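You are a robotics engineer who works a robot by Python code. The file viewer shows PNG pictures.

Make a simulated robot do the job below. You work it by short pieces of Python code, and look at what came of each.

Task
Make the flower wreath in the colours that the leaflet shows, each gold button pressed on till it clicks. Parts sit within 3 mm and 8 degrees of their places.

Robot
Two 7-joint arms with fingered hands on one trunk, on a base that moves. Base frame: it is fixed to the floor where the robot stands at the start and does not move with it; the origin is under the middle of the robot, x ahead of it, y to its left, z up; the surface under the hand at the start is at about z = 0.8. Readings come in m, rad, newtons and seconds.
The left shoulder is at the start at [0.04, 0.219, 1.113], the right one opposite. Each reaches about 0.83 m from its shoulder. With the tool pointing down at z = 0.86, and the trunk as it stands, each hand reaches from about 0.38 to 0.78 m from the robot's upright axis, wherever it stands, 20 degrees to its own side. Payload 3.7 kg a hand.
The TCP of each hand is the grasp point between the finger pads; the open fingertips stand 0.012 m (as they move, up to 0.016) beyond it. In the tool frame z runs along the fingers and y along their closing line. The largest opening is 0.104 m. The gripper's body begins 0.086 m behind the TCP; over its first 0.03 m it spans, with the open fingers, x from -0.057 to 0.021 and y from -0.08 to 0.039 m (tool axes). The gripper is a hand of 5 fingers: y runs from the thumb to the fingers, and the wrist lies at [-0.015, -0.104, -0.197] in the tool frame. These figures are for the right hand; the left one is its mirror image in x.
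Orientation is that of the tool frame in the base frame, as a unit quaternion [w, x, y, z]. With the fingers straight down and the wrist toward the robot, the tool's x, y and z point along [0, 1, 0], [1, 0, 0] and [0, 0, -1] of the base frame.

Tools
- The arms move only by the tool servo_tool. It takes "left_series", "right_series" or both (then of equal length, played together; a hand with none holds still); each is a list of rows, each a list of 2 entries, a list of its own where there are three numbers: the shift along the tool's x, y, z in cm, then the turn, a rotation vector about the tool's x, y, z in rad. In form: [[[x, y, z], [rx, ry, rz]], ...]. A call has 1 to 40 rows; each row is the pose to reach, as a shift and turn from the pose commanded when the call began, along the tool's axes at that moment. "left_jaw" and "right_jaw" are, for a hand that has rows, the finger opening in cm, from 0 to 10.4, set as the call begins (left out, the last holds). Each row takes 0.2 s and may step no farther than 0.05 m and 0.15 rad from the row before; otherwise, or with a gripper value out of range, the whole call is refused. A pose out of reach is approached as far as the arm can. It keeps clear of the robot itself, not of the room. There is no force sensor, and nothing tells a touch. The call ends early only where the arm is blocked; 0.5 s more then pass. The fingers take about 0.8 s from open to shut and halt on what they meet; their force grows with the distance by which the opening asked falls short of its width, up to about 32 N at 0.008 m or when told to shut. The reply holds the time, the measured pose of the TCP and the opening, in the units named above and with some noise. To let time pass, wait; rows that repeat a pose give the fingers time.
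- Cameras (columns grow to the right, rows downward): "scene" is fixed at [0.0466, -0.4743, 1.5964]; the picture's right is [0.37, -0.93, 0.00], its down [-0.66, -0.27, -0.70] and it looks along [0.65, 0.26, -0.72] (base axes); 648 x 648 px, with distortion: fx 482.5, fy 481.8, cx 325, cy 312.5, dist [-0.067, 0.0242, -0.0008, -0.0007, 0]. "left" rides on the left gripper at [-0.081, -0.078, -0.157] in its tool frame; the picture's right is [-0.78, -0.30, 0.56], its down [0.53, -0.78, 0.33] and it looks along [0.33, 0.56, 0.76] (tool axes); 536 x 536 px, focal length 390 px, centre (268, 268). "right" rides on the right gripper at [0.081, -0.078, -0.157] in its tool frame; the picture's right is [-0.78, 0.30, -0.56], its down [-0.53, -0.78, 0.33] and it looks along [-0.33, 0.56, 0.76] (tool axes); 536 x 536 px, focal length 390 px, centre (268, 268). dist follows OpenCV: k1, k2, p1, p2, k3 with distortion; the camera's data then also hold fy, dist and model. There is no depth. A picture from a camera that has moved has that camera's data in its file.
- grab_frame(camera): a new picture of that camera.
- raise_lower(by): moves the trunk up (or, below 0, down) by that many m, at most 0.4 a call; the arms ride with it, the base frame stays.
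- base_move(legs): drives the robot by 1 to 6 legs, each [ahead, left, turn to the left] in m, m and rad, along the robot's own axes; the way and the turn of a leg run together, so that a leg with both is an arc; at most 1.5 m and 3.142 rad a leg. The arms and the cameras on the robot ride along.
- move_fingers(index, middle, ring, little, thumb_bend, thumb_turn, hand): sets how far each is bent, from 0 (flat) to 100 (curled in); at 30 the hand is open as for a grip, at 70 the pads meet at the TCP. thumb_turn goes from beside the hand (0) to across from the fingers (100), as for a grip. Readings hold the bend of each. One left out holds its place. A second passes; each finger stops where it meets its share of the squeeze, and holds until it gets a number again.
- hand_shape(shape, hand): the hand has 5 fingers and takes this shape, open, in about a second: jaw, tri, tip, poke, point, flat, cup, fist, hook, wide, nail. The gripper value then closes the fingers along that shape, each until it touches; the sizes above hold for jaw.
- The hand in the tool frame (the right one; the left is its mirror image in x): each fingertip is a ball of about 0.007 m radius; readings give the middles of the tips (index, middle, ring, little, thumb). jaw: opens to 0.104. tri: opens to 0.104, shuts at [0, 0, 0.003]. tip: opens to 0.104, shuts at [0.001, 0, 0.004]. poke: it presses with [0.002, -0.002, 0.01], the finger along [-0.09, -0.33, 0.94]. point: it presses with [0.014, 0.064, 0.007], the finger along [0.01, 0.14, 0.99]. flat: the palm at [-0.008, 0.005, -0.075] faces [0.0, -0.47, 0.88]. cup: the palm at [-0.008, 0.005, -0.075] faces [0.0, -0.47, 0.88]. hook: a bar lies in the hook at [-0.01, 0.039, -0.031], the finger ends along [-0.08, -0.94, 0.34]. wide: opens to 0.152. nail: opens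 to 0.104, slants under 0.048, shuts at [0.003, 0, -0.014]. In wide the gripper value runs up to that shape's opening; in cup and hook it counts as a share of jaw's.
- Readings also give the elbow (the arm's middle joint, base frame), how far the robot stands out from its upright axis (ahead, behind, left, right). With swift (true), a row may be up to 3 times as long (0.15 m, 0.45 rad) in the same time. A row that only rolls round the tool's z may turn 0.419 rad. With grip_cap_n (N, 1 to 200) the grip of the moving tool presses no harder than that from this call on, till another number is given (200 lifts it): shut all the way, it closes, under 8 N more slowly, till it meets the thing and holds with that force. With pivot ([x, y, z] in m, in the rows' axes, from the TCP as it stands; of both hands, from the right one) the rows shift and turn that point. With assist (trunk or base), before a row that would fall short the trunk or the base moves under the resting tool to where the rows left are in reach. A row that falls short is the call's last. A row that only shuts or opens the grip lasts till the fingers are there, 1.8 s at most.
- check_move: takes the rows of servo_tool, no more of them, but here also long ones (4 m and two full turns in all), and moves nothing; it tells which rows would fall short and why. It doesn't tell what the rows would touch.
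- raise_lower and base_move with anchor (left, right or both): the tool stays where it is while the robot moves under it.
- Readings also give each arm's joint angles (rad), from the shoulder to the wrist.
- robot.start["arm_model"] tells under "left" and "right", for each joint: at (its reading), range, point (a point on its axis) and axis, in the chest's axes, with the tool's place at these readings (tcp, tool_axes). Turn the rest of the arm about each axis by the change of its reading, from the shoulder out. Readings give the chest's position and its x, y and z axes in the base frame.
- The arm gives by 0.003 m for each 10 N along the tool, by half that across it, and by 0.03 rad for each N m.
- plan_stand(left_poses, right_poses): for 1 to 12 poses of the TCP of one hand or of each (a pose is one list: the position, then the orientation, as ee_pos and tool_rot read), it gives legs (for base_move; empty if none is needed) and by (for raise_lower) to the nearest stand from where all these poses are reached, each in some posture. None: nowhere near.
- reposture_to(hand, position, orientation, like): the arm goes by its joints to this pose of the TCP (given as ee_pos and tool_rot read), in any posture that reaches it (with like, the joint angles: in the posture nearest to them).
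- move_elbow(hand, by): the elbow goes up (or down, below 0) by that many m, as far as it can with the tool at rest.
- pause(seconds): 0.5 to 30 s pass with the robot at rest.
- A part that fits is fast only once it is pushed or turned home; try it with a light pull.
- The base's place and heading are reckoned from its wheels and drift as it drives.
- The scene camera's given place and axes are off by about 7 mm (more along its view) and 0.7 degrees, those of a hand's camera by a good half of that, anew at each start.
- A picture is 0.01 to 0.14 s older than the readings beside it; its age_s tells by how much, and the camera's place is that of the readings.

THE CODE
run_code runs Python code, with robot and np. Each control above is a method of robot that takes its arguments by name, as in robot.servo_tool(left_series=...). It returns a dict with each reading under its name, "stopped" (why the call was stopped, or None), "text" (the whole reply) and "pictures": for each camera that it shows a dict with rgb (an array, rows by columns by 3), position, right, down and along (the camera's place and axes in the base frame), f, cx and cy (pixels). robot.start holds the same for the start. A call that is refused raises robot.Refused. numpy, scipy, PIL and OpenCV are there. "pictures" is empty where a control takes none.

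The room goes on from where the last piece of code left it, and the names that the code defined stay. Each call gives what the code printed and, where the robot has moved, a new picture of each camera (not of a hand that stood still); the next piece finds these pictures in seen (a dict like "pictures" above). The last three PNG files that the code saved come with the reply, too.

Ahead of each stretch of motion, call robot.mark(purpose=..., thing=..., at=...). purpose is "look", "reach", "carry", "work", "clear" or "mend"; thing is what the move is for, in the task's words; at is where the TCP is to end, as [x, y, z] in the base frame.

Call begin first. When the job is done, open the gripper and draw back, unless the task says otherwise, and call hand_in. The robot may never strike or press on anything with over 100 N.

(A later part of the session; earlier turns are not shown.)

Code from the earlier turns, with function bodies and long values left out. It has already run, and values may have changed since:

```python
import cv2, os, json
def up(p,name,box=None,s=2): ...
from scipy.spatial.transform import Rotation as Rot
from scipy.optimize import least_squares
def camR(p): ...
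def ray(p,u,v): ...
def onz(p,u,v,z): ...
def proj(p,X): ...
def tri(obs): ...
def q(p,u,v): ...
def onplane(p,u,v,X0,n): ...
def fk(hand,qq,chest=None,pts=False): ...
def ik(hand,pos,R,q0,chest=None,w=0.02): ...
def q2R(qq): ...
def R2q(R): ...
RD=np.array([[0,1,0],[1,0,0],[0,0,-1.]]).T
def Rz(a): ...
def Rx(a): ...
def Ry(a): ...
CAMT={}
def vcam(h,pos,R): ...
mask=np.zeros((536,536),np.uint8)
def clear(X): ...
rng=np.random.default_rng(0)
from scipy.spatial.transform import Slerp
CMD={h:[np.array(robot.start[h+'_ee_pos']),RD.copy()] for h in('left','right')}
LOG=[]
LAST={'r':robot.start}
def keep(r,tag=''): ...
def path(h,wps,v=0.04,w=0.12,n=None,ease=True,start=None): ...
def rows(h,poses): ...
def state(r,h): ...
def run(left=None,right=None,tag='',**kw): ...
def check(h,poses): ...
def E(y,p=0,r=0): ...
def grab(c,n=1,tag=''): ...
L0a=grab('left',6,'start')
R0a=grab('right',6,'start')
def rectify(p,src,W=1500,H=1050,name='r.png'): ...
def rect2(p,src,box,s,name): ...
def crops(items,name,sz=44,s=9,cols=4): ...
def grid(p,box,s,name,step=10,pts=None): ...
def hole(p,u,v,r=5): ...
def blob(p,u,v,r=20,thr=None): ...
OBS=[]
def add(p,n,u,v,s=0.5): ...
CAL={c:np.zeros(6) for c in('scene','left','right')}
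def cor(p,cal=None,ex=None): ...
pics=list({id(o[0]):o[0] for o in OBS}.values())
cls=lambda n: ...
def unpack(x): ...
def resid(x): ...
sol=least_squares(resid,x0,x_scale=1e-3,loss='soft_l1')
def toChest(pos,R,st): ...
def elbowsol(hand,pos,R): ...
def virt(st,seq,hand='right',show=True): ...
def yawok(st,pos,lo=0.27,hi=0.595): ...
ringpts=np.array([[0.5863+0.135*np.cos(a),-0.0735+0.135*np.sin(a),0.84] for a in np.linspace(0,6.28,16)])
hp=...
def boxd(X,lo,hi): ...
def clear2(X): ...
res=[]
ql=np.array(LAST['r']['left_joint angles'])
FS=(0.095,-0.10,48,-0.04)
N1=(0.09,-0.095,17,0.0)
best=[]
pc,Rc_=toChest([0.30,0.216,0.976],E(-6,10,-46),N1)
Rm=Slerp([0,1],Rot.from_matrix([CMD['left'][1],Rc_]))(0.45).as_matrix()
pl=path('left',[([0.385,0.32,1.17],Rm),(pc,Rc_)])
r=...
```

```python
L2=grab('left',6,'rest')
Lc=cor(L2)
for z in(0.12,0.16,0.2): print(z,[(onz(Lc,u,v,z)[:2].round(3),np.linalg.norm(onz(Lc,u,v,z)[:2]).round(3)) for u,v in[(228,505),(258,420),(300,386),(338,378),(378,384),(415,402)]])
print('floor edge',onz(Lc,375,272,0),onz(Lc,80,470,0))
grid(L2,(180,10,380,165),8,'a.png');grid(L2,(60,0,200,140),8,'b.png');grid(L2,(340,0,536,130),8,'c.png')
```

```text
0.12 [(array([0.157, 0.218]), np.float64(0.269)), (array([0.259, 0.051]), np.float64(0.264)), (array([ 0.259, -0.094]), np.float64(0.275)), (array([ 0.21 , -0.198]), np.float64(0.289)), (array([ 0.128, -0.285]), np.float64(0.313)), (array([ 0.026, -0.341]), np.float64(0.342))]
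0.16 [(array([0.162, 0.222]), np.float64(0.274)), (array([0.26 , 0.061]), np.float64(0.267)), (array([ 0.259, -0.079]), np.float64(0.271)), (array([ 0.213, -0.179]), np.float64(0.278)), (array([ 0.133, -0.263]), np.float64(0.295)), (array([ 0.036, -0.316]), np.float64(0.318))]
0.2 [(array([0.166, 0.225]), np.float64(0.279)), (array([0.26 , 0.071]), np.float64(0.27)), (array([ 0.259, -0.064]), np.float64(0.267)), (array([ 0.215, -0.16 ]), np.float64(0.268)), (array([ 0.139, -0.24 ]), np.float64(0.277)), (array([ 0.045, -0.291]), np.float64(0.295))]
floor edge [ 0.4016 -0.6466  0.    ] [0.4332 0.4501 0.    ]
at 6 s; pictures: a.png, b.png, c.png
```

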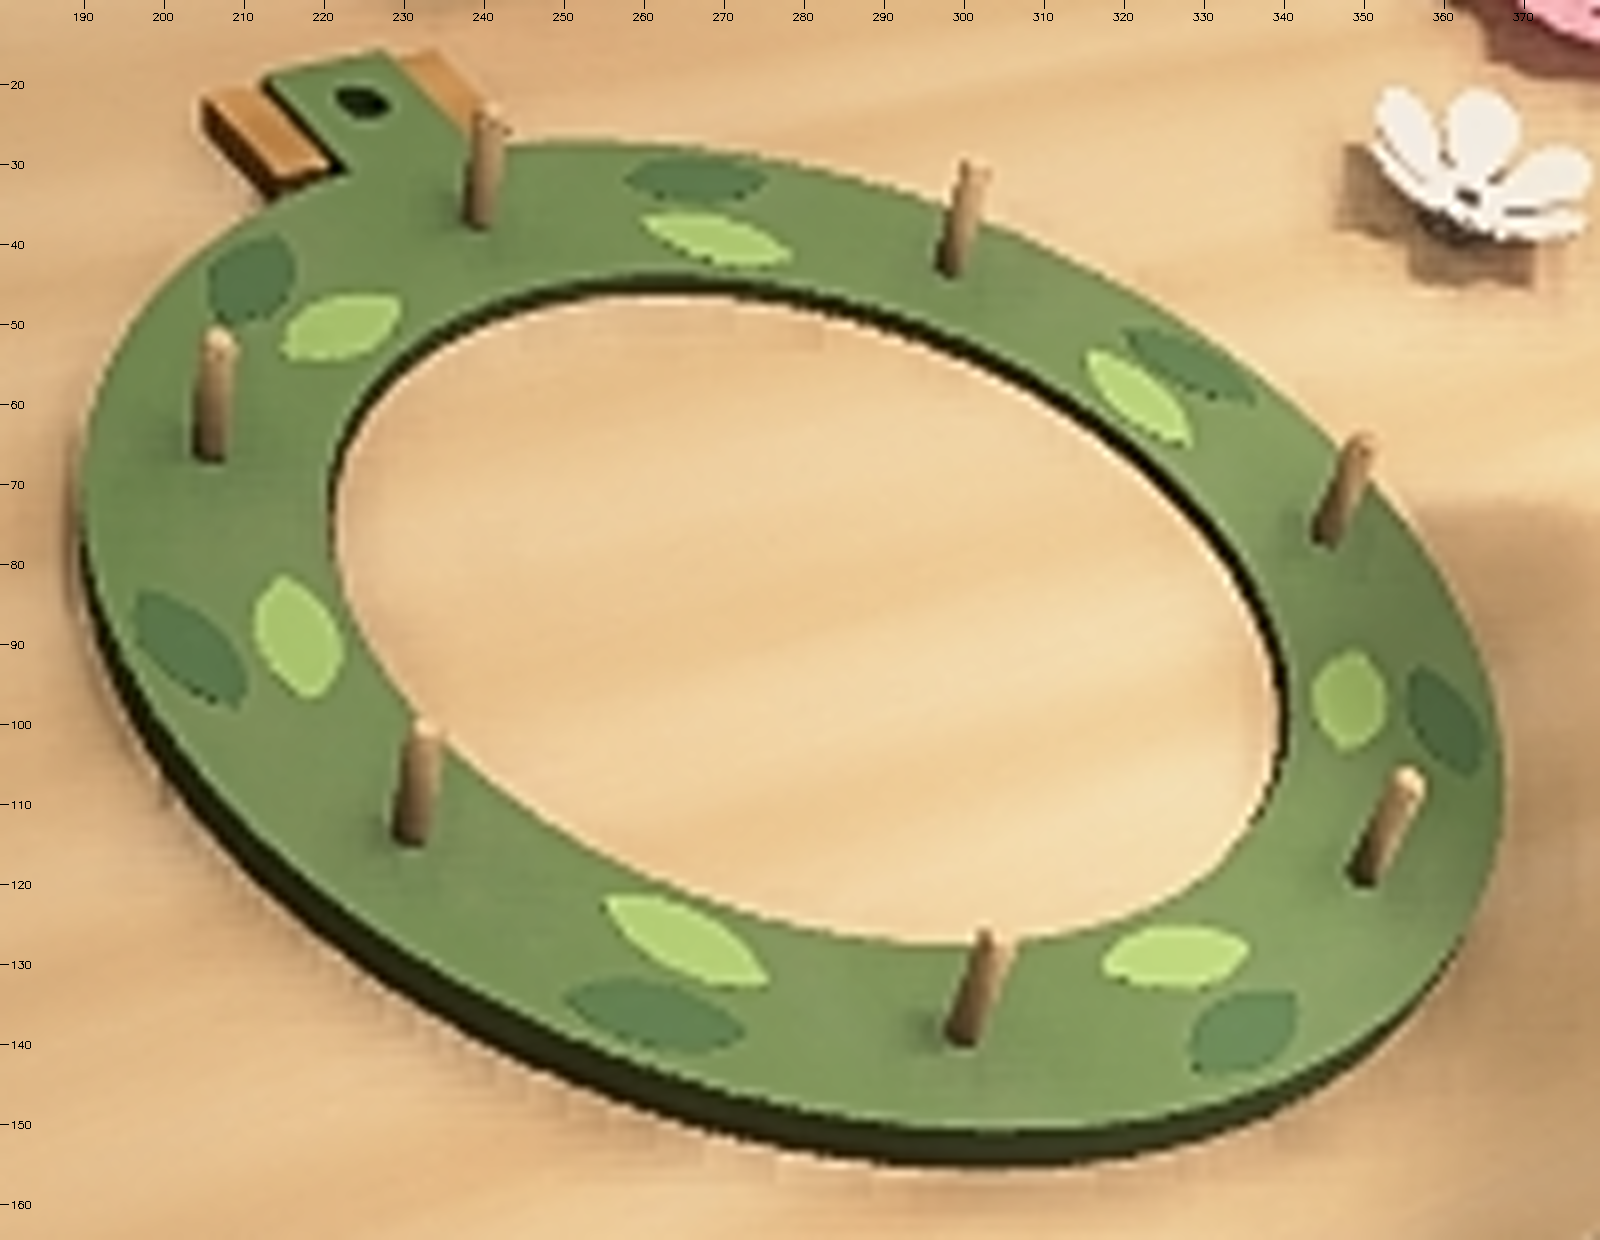

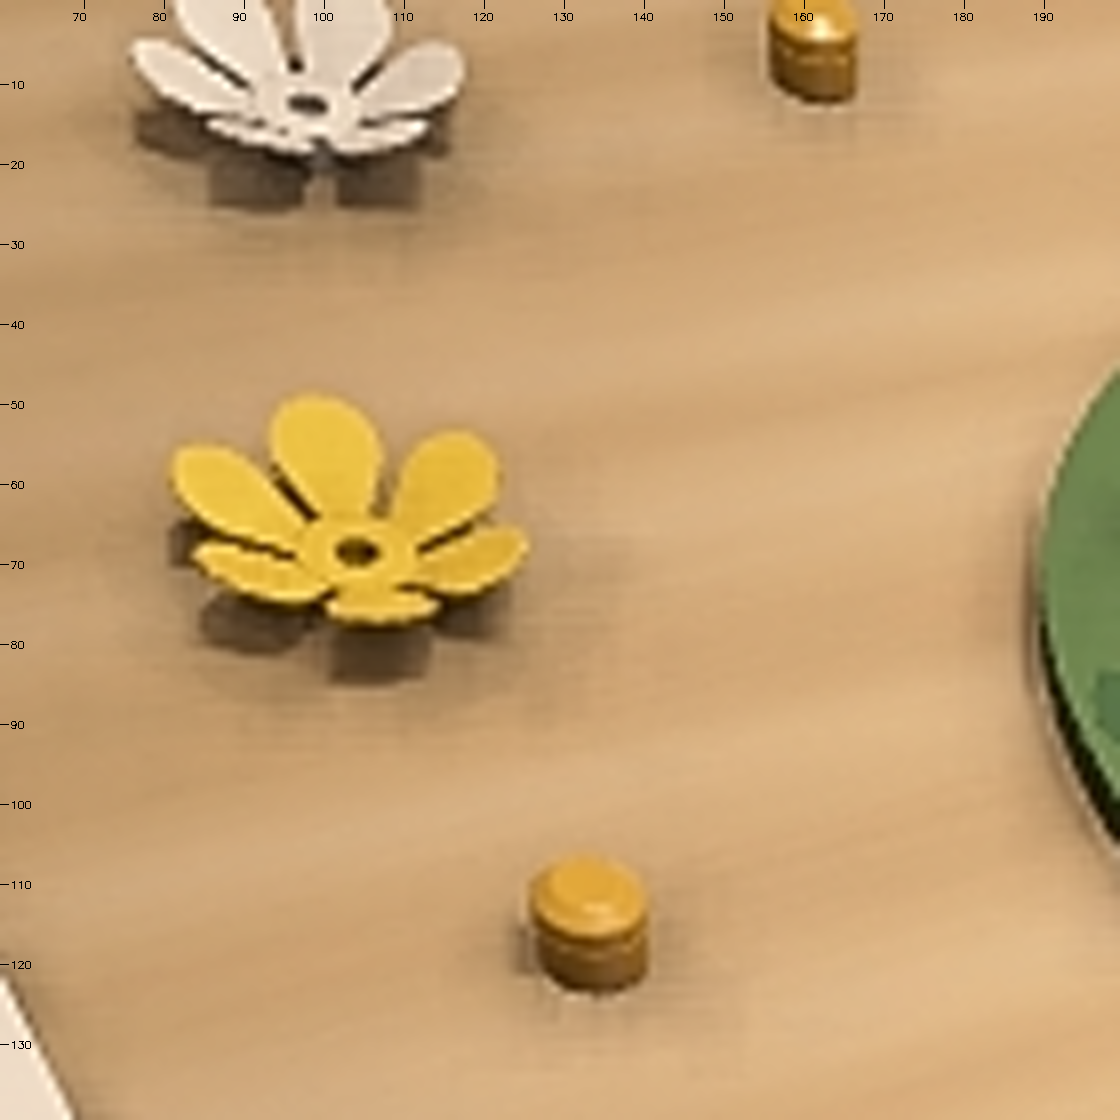

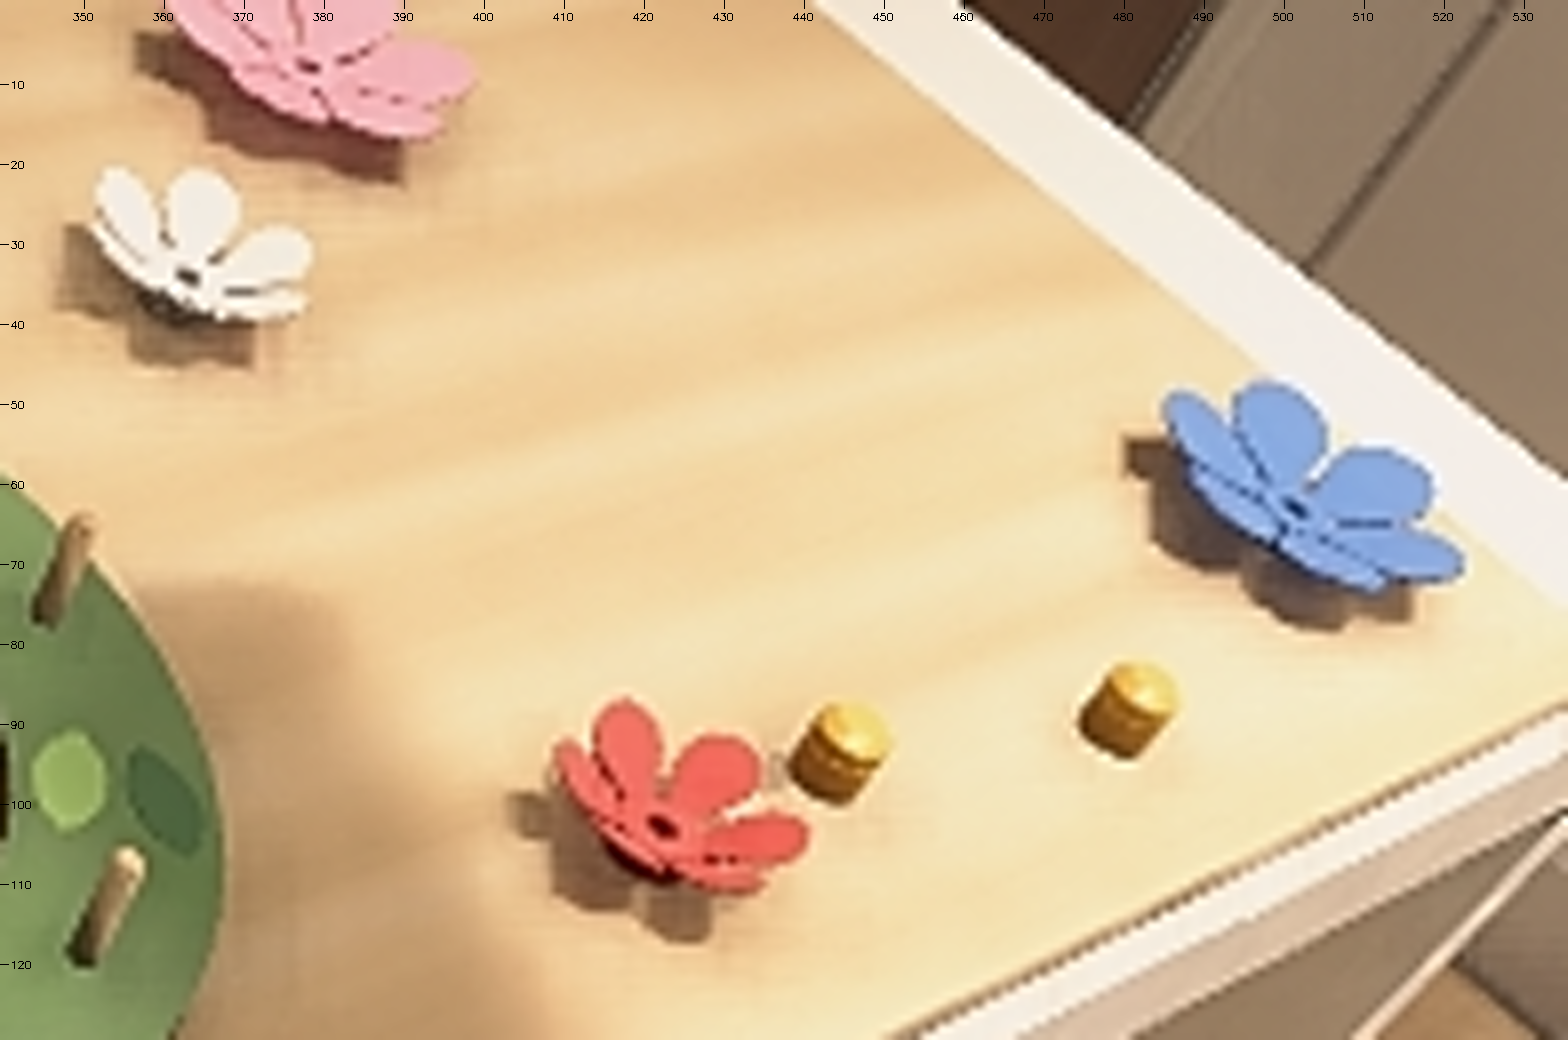

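```python
for n,(u,v) in dict(white1=(98,12.3),yellowS=(104,68.3),pink2=(378,7.7),white2=(363,34),red2=(422.3,102.6),blue2=(501.5,63)).items(): add(L2,n,u,v,0.4)
for n,(u,v) in dict(lf0=(222,50),lf1=(217,89),lf2=(265,127),lf3=(326,129),lf4=(348,97),lf5=(322,59),lf6=(269,39)).items(): add(L2,n,*blob(L2,u,v),0.4)
for n,(u,v) in dict(tabL=(212.3,19),tabR=(227,15.7),tabH=(224.8,22.2),bC=(133.3,115),bF=(444.6,93.6),bG=(480.5,88.2),pt0=(241,24),pt1=(206.8,52),pt2=(232.7,100.7),pt3=(304,127.2),pt4=(355.5,107.3),pt5=(350,65),pt6=(301.5,30.8)).items(): add(L2,n,u,v,0.6)
xo=sol.x;npic=len(pics);pics=list({id(o[0]):o[0] for o in OBS}.values())
x0=np.r_[xo[:18+6*npic],np.zeros(6*(len(pics)-npic)),xo[18+6*npic:]]
sol=least_squares(resid,x0,x_scale=1e-3,loss='soft_l1')
cal,ex,zc,X,ring=unpack(sol.x);print(cal,zc,np.array(ring),sep='\n');print([ex[id(p)] for p in pics])
rr=resid(sol.x)
print([(o[0]['cam'],o[1],rr[2*i:2*i+2].round(1)) for i,o in enumerate(OBS) if np.abs(rr[2*i:2*i+2]).max()>1.5])
CAL.update(cal);X0=dict(X);print({n:X[n].round(4).tolist() for n in X if n[:2]!='lf'})
def legto(st,r=None):
    x,y,th=(r or LAST['r'])['robot x, y, heading'];t=np.radians(st[2])-th
    d=(Rz(-np.degrees(th))@[st[0]-x,st[1]-y,0])[:2]
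    if abs(t)>1e-3:
        M=np.array([[np.sin(t),-(1-np.cos(t))],[1-np.cos(t),np.sin(t)]])/t;d=np.linalg.solve(M,d)
    return [[float(d[0]),float(d[1]),float(t)]]
def rebase(r0,r1,hands=('left','right')):
    a=r0['robot x, y, heading'];b=r1['robot x, y, heading'];Q=Rz(np.degrees(b[2]-a[2]))
    for h in hands:
        CMD[h]=[Q@(CMD[h][0]-[a[0],a[1],0])+[b[0],b[1],0],Q@CMD[h][1]];print(state(r1,h))
robot.mark(purpose='reach',thing='big blue flower',at=[0.55,-0.267,1.098])
r0=LAST['r'];lg=legto(N1);print(lg)
r=keep(robot.base_move(legs=lg),'N1');print(r['text']);rebase(r0,r)
```

```text
{'scene': array([-0.0056, -0.0045, -0.0057,  0.0056,  0.0048,  0.0077]), 'left': array([ 0.005 , -0.0021,  0.0065,  0.    , -0.0025,  0.001 ]), 'right': array([ 0.0016,  0.0031,  0.0027, -0.0025,  0.0001, -0.0009])}
{'big': np.float64(0.8201022827242633), 'small': np.float64(0.8199428019127213), 'btn': np.float64(0.8197468872243596), 'tab': np.float64(0.822628311011914), 'bow': np.float64(0.8259496955698595), 'st': np.float64(0.8161280680448428)}
[ 0.5871 -0.0748 -0.0269  0.1044  0.8416  0.0955  0.4482]
[array([-0., -0., -0.,  0.,  0.,  0.]), array([-0.0001,  0.0001,  0.0008, -0.0014, -0.0028, -0.0008]), array([ 0.0002, -0.    , -0.0001,  0.0009,  0.0004,  0.0006]), array([ 0.0002,  0.0002,  0.0001, -0.0008,  0.    , -0.0003]), array([ 0.0002, -0.0003, -0.0003,  0.0004,  0.0008,  0.0006])]
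[]
{'bA': [0.9764, 0.0306, 0.8197], 'bB': [0.7954, -0.0143, 0.8197], 'bC': [0.6139, 0.1319, 0.8197], 'bD': [0.9608, -0.3201, 0.8197], 'bE': [0.757, -0.5236, 0.8197], 'bF': [0.4677, -0.3179, 0.8197], 'bG': [0.4485, -0.3992, 0.8197], 'blue1': [0.9171, -0.0903, 0.8201], 'blue2': [0.4748, -0.5099, 0.8201], 'bow': [0.7908, -0.1589, 0.8259], 'gus': [0.7968, 0.1961, 0.8161], 'orange': [0.7946, -0.2818, 0.8199], 'pink1': [0.9033, 0.0216, 0.8201], 'pink2': [0.6837, -0.3852, 0.8201], 'purple': [0.8428, -0.5262, 0.8201], 'red1': [0.8846, -0.2575, 0.8199], 'red2': [0.4691, -0.2601, 0.8199], 'stand': [0.8775, 0.1748, 0.8161], 'tabH': [0.7281, -0.0786, 0.8226], 'tabL': [0.7408, -0.0655, 0.8226], 'tabR': [0.74, -0.0925, 0.8226], 'white1': [0.803, 0.0772, 0.8199], 'white2': [0.6339, -0.2931, 0.8199], 'yellowB': [0.8424, -0.3647, 0.8201], 'yellowS': [0.6982, 0.1232, 0.8199], 'pt0': [0.6915, -0.0776, 0.8416], 'pt1': [0.6544, 0.0051, 0.8416], 'pt2': [0.5666, 0.0276, 0.8416], 'pt3': [0.4943, -0.0269, 0.8416], 'pt4': [0.4918, -0.1175, 0.8416], 'pt5': [0.5611, -0.1759, 0.8416], 'pt6': [0.65, -0.1582, 0.8416]}
[[0.07700335282904298, -0.11016214218530322, 0.29870597283903605]]
time_s: 8.1
left_ee_pos: [0.2991, 0.212, 0.977]
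left_tool_rot: [0.203, 0.658, 0.64, -0.341]
left_gripper_width: 0.1036
left_shape: jaw
left_bend: [30.0, 30.0, 30.0, 30.0, 30.0, 97.0]
left_fingertips: [[-0.0067, 0.0578, 0.0025], [0.0109, 0.0585, 0.0041], [0.0284, 0.0599, 0.0001], [0.0428, 0.0571, -0.019], [0.0004, -0.059, 0.002]]
left_joint angles: [1.662, 1.728, -1.623, 2.244, 2.234, -1.005, 0.276]
left_elbow: [-0.0568, 0.4137, 1.1093]
right_ee_pos: [0.5549, -0.269, 1.0985]
right_tool_rot: [-0.001, 0.592, 0.806, -0.001]
right_gripper_width: 0.1035
right_shape: jaw
right_bend: [30.0, 30.0, 30.0, 30.0, 30.0, 97.0]
right_fingertips: [[0.0055, 0.0583, 0.0032], [-0.0114, 0.0589, 0.0035], [-0.0282, 0.0592, 0.0], [-0.0431, 0.0579, -0.0184], [-0.0006, -0.0592, 0.0021]]
right_joint angles: [0.122, 2.22, 0.241, 2.169, -1.26, 0.976, -2.388]
right_elbow: [0.2708, -0.5383, 1.3081]
trunk travel left (down, up): [-0.349, 0.123]
robot x, y, heading: [0.0967, -0.1015, 0.302]
stands out: [0.465, 0.375, 0.6, 0.549]
chest position: [0.0944, -0.1003, 1.1117]
chest axes: [[0.9545, 0.2982, -0.0003], [-0.2982, 0.9545, 0.0004], [0.0004, -0.0002, 1.0]]
left: pos [0.2991 0.212  0.977 ] err(mm) [-7.9  2.6  1. ] rot err(deg) [ 0.01 -0.25 -0.16] w 0.1036 q [1.662, 1.728, -1.623, 2.244, 2.234, -1.005, 0.276] elbow [-0.0568, 0.4137, 1.1093]
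right: pos [ 0.5549 -0.269   1.0985] err(mm) [-7.   2.1  0. ] rot err(deg) [-0.02  0.16 -0.01] w 0.1035 q [0.122, 2.22, 0.241, 2.169, -1.26, 0.976, -2.388] elbow [0.2708, -0.5383, 1.3081]
at 8 s; pictures: scene, right, left
```

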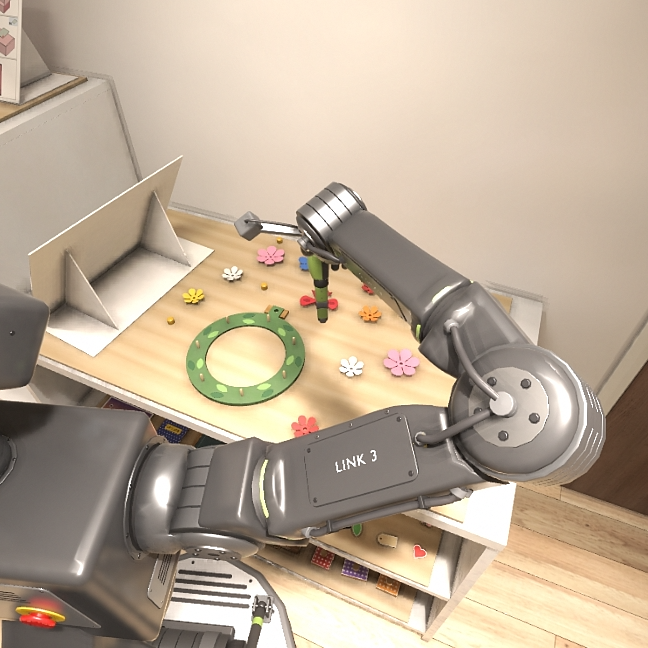

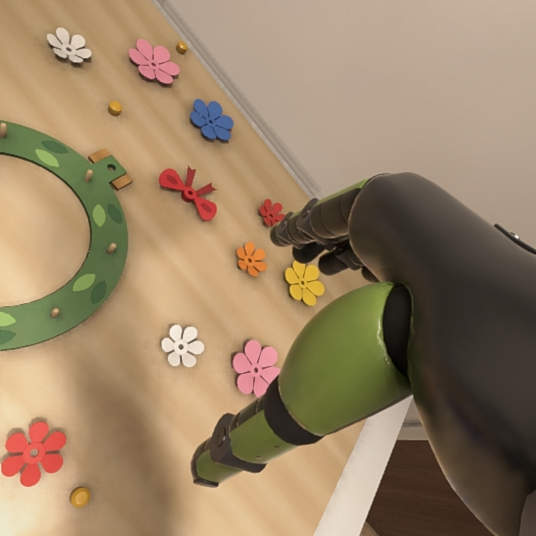

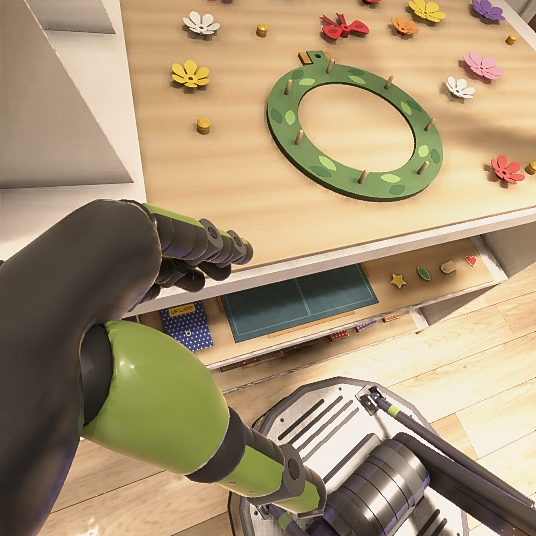

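```python
L3=grab('left',6,'N1');R1=grab('right',6,'N1');S2=grab('scene',6,'N1')
rN1=LAST['r']
def fkw(h,r):
    p,R=fk(h,r[h+'_joint angles'],chest=[0,0,0]);C=np.array(r['chest axes']).T
    return C@p+np.array(r['chest position']),C@R
for h,p,r in[('left',L0a,robot.start),('left',L3,rN1),('right',R0a,robot.start),('right',R1,rN1)]:
    Rt=q2R(r[h+'_tool_rot']);pp=np.array(r[h+'_ee_pos']);pf,Rf=fkw(h,r)
    print(h,Rt.T@(p['position']-pp),Rf.T@(p['position']-pf),(Rt.T@camR(p)).round(4).tolist(),pp-pf)
for p in LOG:
    if 'left_ee_pos' in p['rd']: print(p['cam'],p['tag'],p['position'],p['rd']['left_ee_pos'],p['rd']['right_ee_pos'],p['rd']['chest position'])
for c in('left','right'): print(c,seen[c]['position'],seen[c]['along'],{'left':L3,'right':R1}[c]['position'],{'left':L3,'right':R1}[c]['along'])
```

```text
left [-0.0837 -0.0766 -0.1576] [-0.0835 -0.0763 -0.1584] [[-0.7752, 0.5362, 0.334], [-0.2959, -0.7754, 0.5579], [0.5581, 0.3337, 0.7597]] [ 0.0001 -0.0001  0.0005]
left [-0.082  -0.0742 -0.1565] [-0.0816 -0.0741 -0.1558] [[-0.7757, 0.5333, 0.3374], [-0.2937, -0.7783, 0.5549], [0.5585, 0.3314, 0.7604]] [-0.0002 -0.0006 -0.0007]
right [ 0.0807 -0.0797 -0.1568] [ 0.08   -0.0772 -0.1563] [[-0.775, -0.5363, -0.3344], [0.2966, -0.7758, 0.5569], [-0.5581, 0.3324, 0.7603]] [ 0.0019 -0.0004 -0.0011]
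right [ 0.0794 -0.079  -0.157 ] [ 0.079  -0.0765 -0.1552] [[-0.7774, -0.5344, -0.3319], [0.2965, -0.7765, 0.5559], [-0.5548, 0.3338, 0.7621]] [ 0.002   0.0002 -0.0021]
scene start [ 0.0466 -0.4743  1.5964] [0.5791, 0.1085, 1.0777] [0.3911, -0.2988, 1.0985] [0.0023, -0.0007, 1.1118]
right start [ 0.3118 -0.2185  1.2558] [0.5791, 0.1085, 1.0777] [0.3911, -0.2988, 1.0985] [0.0023, -0.0007, 1.1118]
left start [0.5029 0.0248 1.2355] [0.5791, 0.1085, 1.0777] [0.3911, -0.2988, 1.0985] [0.0023, -0.0007, 1.1118]
left [0.2601 0.2717 1.1549] [ 0.3831 -0.3522 -0.8539] [0.2601 0.2717 1.1549] [ 0.3831 -0.3522 -0.8539]
right [ 0.4562 -0.2168  1.2558] [ 0.6276 -0.1507 -0.7638] [ 0.4562 -0.2168  1.2558] [ 0.6276 -0.1507 -0.7638]
at 8 s; pictures: none, as the robot has not moved
```

```python
from scipy import ndimage as ndi
def patch(p,u,v,r,s=4):
    n=int(r*s);g=np.arange(-n,n+1)/s;uu,vv=np.meshgrid(g+u,g+v)
    return cv2.remap(p['rgb'].astype(np.float32),uu.astype(np.float32),vv.astype(np.float32),cv2.INTER_LINEAR,borderMode=cv2.BORDER_REPLICATE),uu,vv
def cent(m,uu,vv,u,v):
    lab,n=ndi.label(m)
    if n==0: return None
    d=np.hypot(uu-u,vv-v)+1e3*(lab==0);l=lab.flat[d.argmin()];m=ndi.binary_fill_holes(lab==l)
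    touch=m[0].any() or m[-1].any() or m[:,0].any() or m[:,-1].any()
    return uu[m].mean(),vv[m].mean(),m.sum()/16.,touch
def mmpx(p,X): return p['f']/1000/((np.array(X)-p['position'])@p['along'])
def m_hole(p,u,v,k):
    for it in range(3):
        w,uu,vv=patch(p,u,v,max(7*k,4));rr=np.hypot(uu-u,vv-v)
        ref=np.median(w[(rr>4.5*k)&(rr<6.5*k)],0);d=np.linalg.norm(w-ref,axis=2)
        c=cent(d>min(0.45*d[rr<4*k+1].max(),70),uu,vv,u,v)
        if c is None: return None
        u,v=c[:2]
    return c
def m_leaf(p,u,v,k):
    w,uu,vv=patch(p,u,v,20*k);rr=np.hypot(uu-u,vv-v);g=w[...,1]
    green=(w[...,1]>w[...,0]*1.0)
    hi=np.median(g[rr<2.5*k]);lo=np.median(g[green&(g<hi-15)]) if (green&(g<hi-15)).any() else hi
    return cent((g>(hi+lo)/2)&green,uu,vv,u,v)
def m_btn(p,u,v,k):
    for it in range(2):
        w,uu,vv=patch(p,u,v,15*k);rr=np.hypot(uu-u,vv-v);q_=w[...,2]/(w[...,0]+1)
        lo=np.median(q_[rr<6*k]);hi=np.median(q_[rr>13*k]);c=cent(q_<lo+0.6*(hi-lo),uu,vv,u,v)
        if c is None: return None
        u,v=c[:2]
    return c
ODO={0:np.zeros(3),1:np.zeros(3)}
for p in LOG: p.setdefault('st',1 if p['tag']=='N1' else 0)
def odoT(o): return Rz(np.degrees(o[2])),np.array([o[0],o[1],0.])
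def cor(p,cal=None,ex=None,odo=None):
    d=(cal or CAL)[p['cam']];R=camR(p);o=np.array(p['position'],float)
    if ex is not None: d=d+ex
    o=o+R@d[:3];R2=R@Rot.from_rotvec(d[3:]).as_matrix()
    if p['cam']!='scene':
        Q,t=odoT((odo or ODO)[p['st']]);o=Q@o+t;R2=Q@R2
    c=dict(p);c.update(position=o,right=R2[:,0],down=R2[:,1],along=R2[:,2]);return c
FL=['pink1','pink2','blue1','blue2','purple','yellowB','white1','white2','red1','red2','orange','yellowS','bow']
BT=['bA','bB','bC','bD','bE','bF','bG']
def auto(p,only=None,show=None,c=None):
    c=c or cor(p);out=[];H,W=p['rgb'].shape[:2]
    for n in only or FL+BT+['lf%d'%i for i in range(7)]:
        u,v=proj(c,X0[n])[0];k=mmpx(c,X0[n])
        m=(17 if n[:2]=='lf' else 10 if n in BT else 6)*k
        if k<0 or not(m<u<W-m and m<v<H-m): continue
        if p['rgb'][int(v),int(u)].max()<110 and n not in FL: continue
        f=m_leaf if n[:2]=='lf' else m_btn if n in BT else m_hole
        r=f(p,u,v,k)
        if r is None or r[3]: continue
        out.append((n,r[0],r[1],round(r[2]/k/k),round(r[0]-u,1),round(r[1]-v,1)))
    if show: grid(p,(0,0,W,H),2.5,show,0,[o[1:3] for o in out])
    return out
for p,nm in((L3,'a.png'),(R1,'b.png'),(S2,'c.png')):
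    print([(o[0],)+tuple(map(float,o[3:])) for o in auto(p,show=nm)])
```

```text
[('pink2', 8.0, 2.7, 0.5), ('purple', 14.0, -3.4, -0.4), ('yellowB', 16.0, -2.8, 0.5), ('white1', 22.0, -2.9, 1.6), ('white2', 19.0, -3.1, 0.5), ('red2', 21.0, -2.8, 0.5), ('orange', 15.0, -2.8, 0.4), ('yellowS', 23.0, -2.6, 2.1), ('bow', 0.0, -2.0, -4.2), ('bB', 299.0, -3.0, 1.2), ('bC', 282.0, -2.4, 2.1), ('bE', 304.0, -3.4, -0.3), ('lf0', 171.0, -2.7, 1.0), ('lf1', 185.0, -2.6, 1.6), ('lf2', 193.0, -2.2, 1.5), ('lf3', 188.0, -2.2, 1.0), ('lf4', 176.0, -2.4, 0.7), ('lf5', 164.0, -2.5, 0.7), ('lf6', 163.0, -2.5, 0.8)]
[('pink1', 22.0, -1.2, -1.7), ('pink2', 29.0, -0.3, -2.4), ('blue1', 19.0, -1.0, -1.9), ('yellowB', 22.0, -0.8, -2.1), ('white1', 30.0, -1.4, -1.5), ('white2', 36.0, -0.1, -2.1), ('red1', 18.0, -0.6, -1.8), ('red2', 46.0, 1.5, -2.1), ('orange', 21.0, -0.4, -1.9), ('bow', 23.0, -0.7, -1.8), ('bA', 291.0, -1.5, -1.9), ('bB', 297.0, -1.2, -1.9), ('bF', 299.0, 1.2, -2.4), ('lf0', 280.0, -0.9, -1.5), ('lf5', 290.0, -0.2, -1.5), ('lf6', 271.0, -0.4, -1.7)]
[('pink1', 19.0, 0.2, 0.3), ('pink2', 29.0, 0.2, 0.2), ('blue2', 1.0, 0.5, 0.3), ('yellowB', 2.0, -0.1, 3.6), ('white1', 24.0, -0.0, 0.3), ('white2', 17.0, 0.2, 0.2), ('red1', 38.0, -4.9, 3.6), ('red2', 20.0, 0.1, -0.3), ('orange', 21.0, 0.2, 0.2), ('yellowS', 23.0, 0.0, 0.2), ('bA', 253.0, 0.1, 0.6), ('bB', 305.0, -0.1, 0.1), ('bC', 288.0, 0.1, -0.0), ('bF', 0.0, -0.2, -0.9), ('lf0', 204.0, 0.1, -0.0), ('lf1', 205.0, -0.4, 0.1), ('lf2', 208.0, -0.1, -0.0), ('lf3', 220.0, -0.0, -0.0), ('lf4', 235.0, 0.1, -0.1), ('lf5', 210.0, 0.1, 0.0), ('lf6', 208.0, 0.0, -0.1)]
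at 8 s; pictures: a.png, b.png, c.png
```

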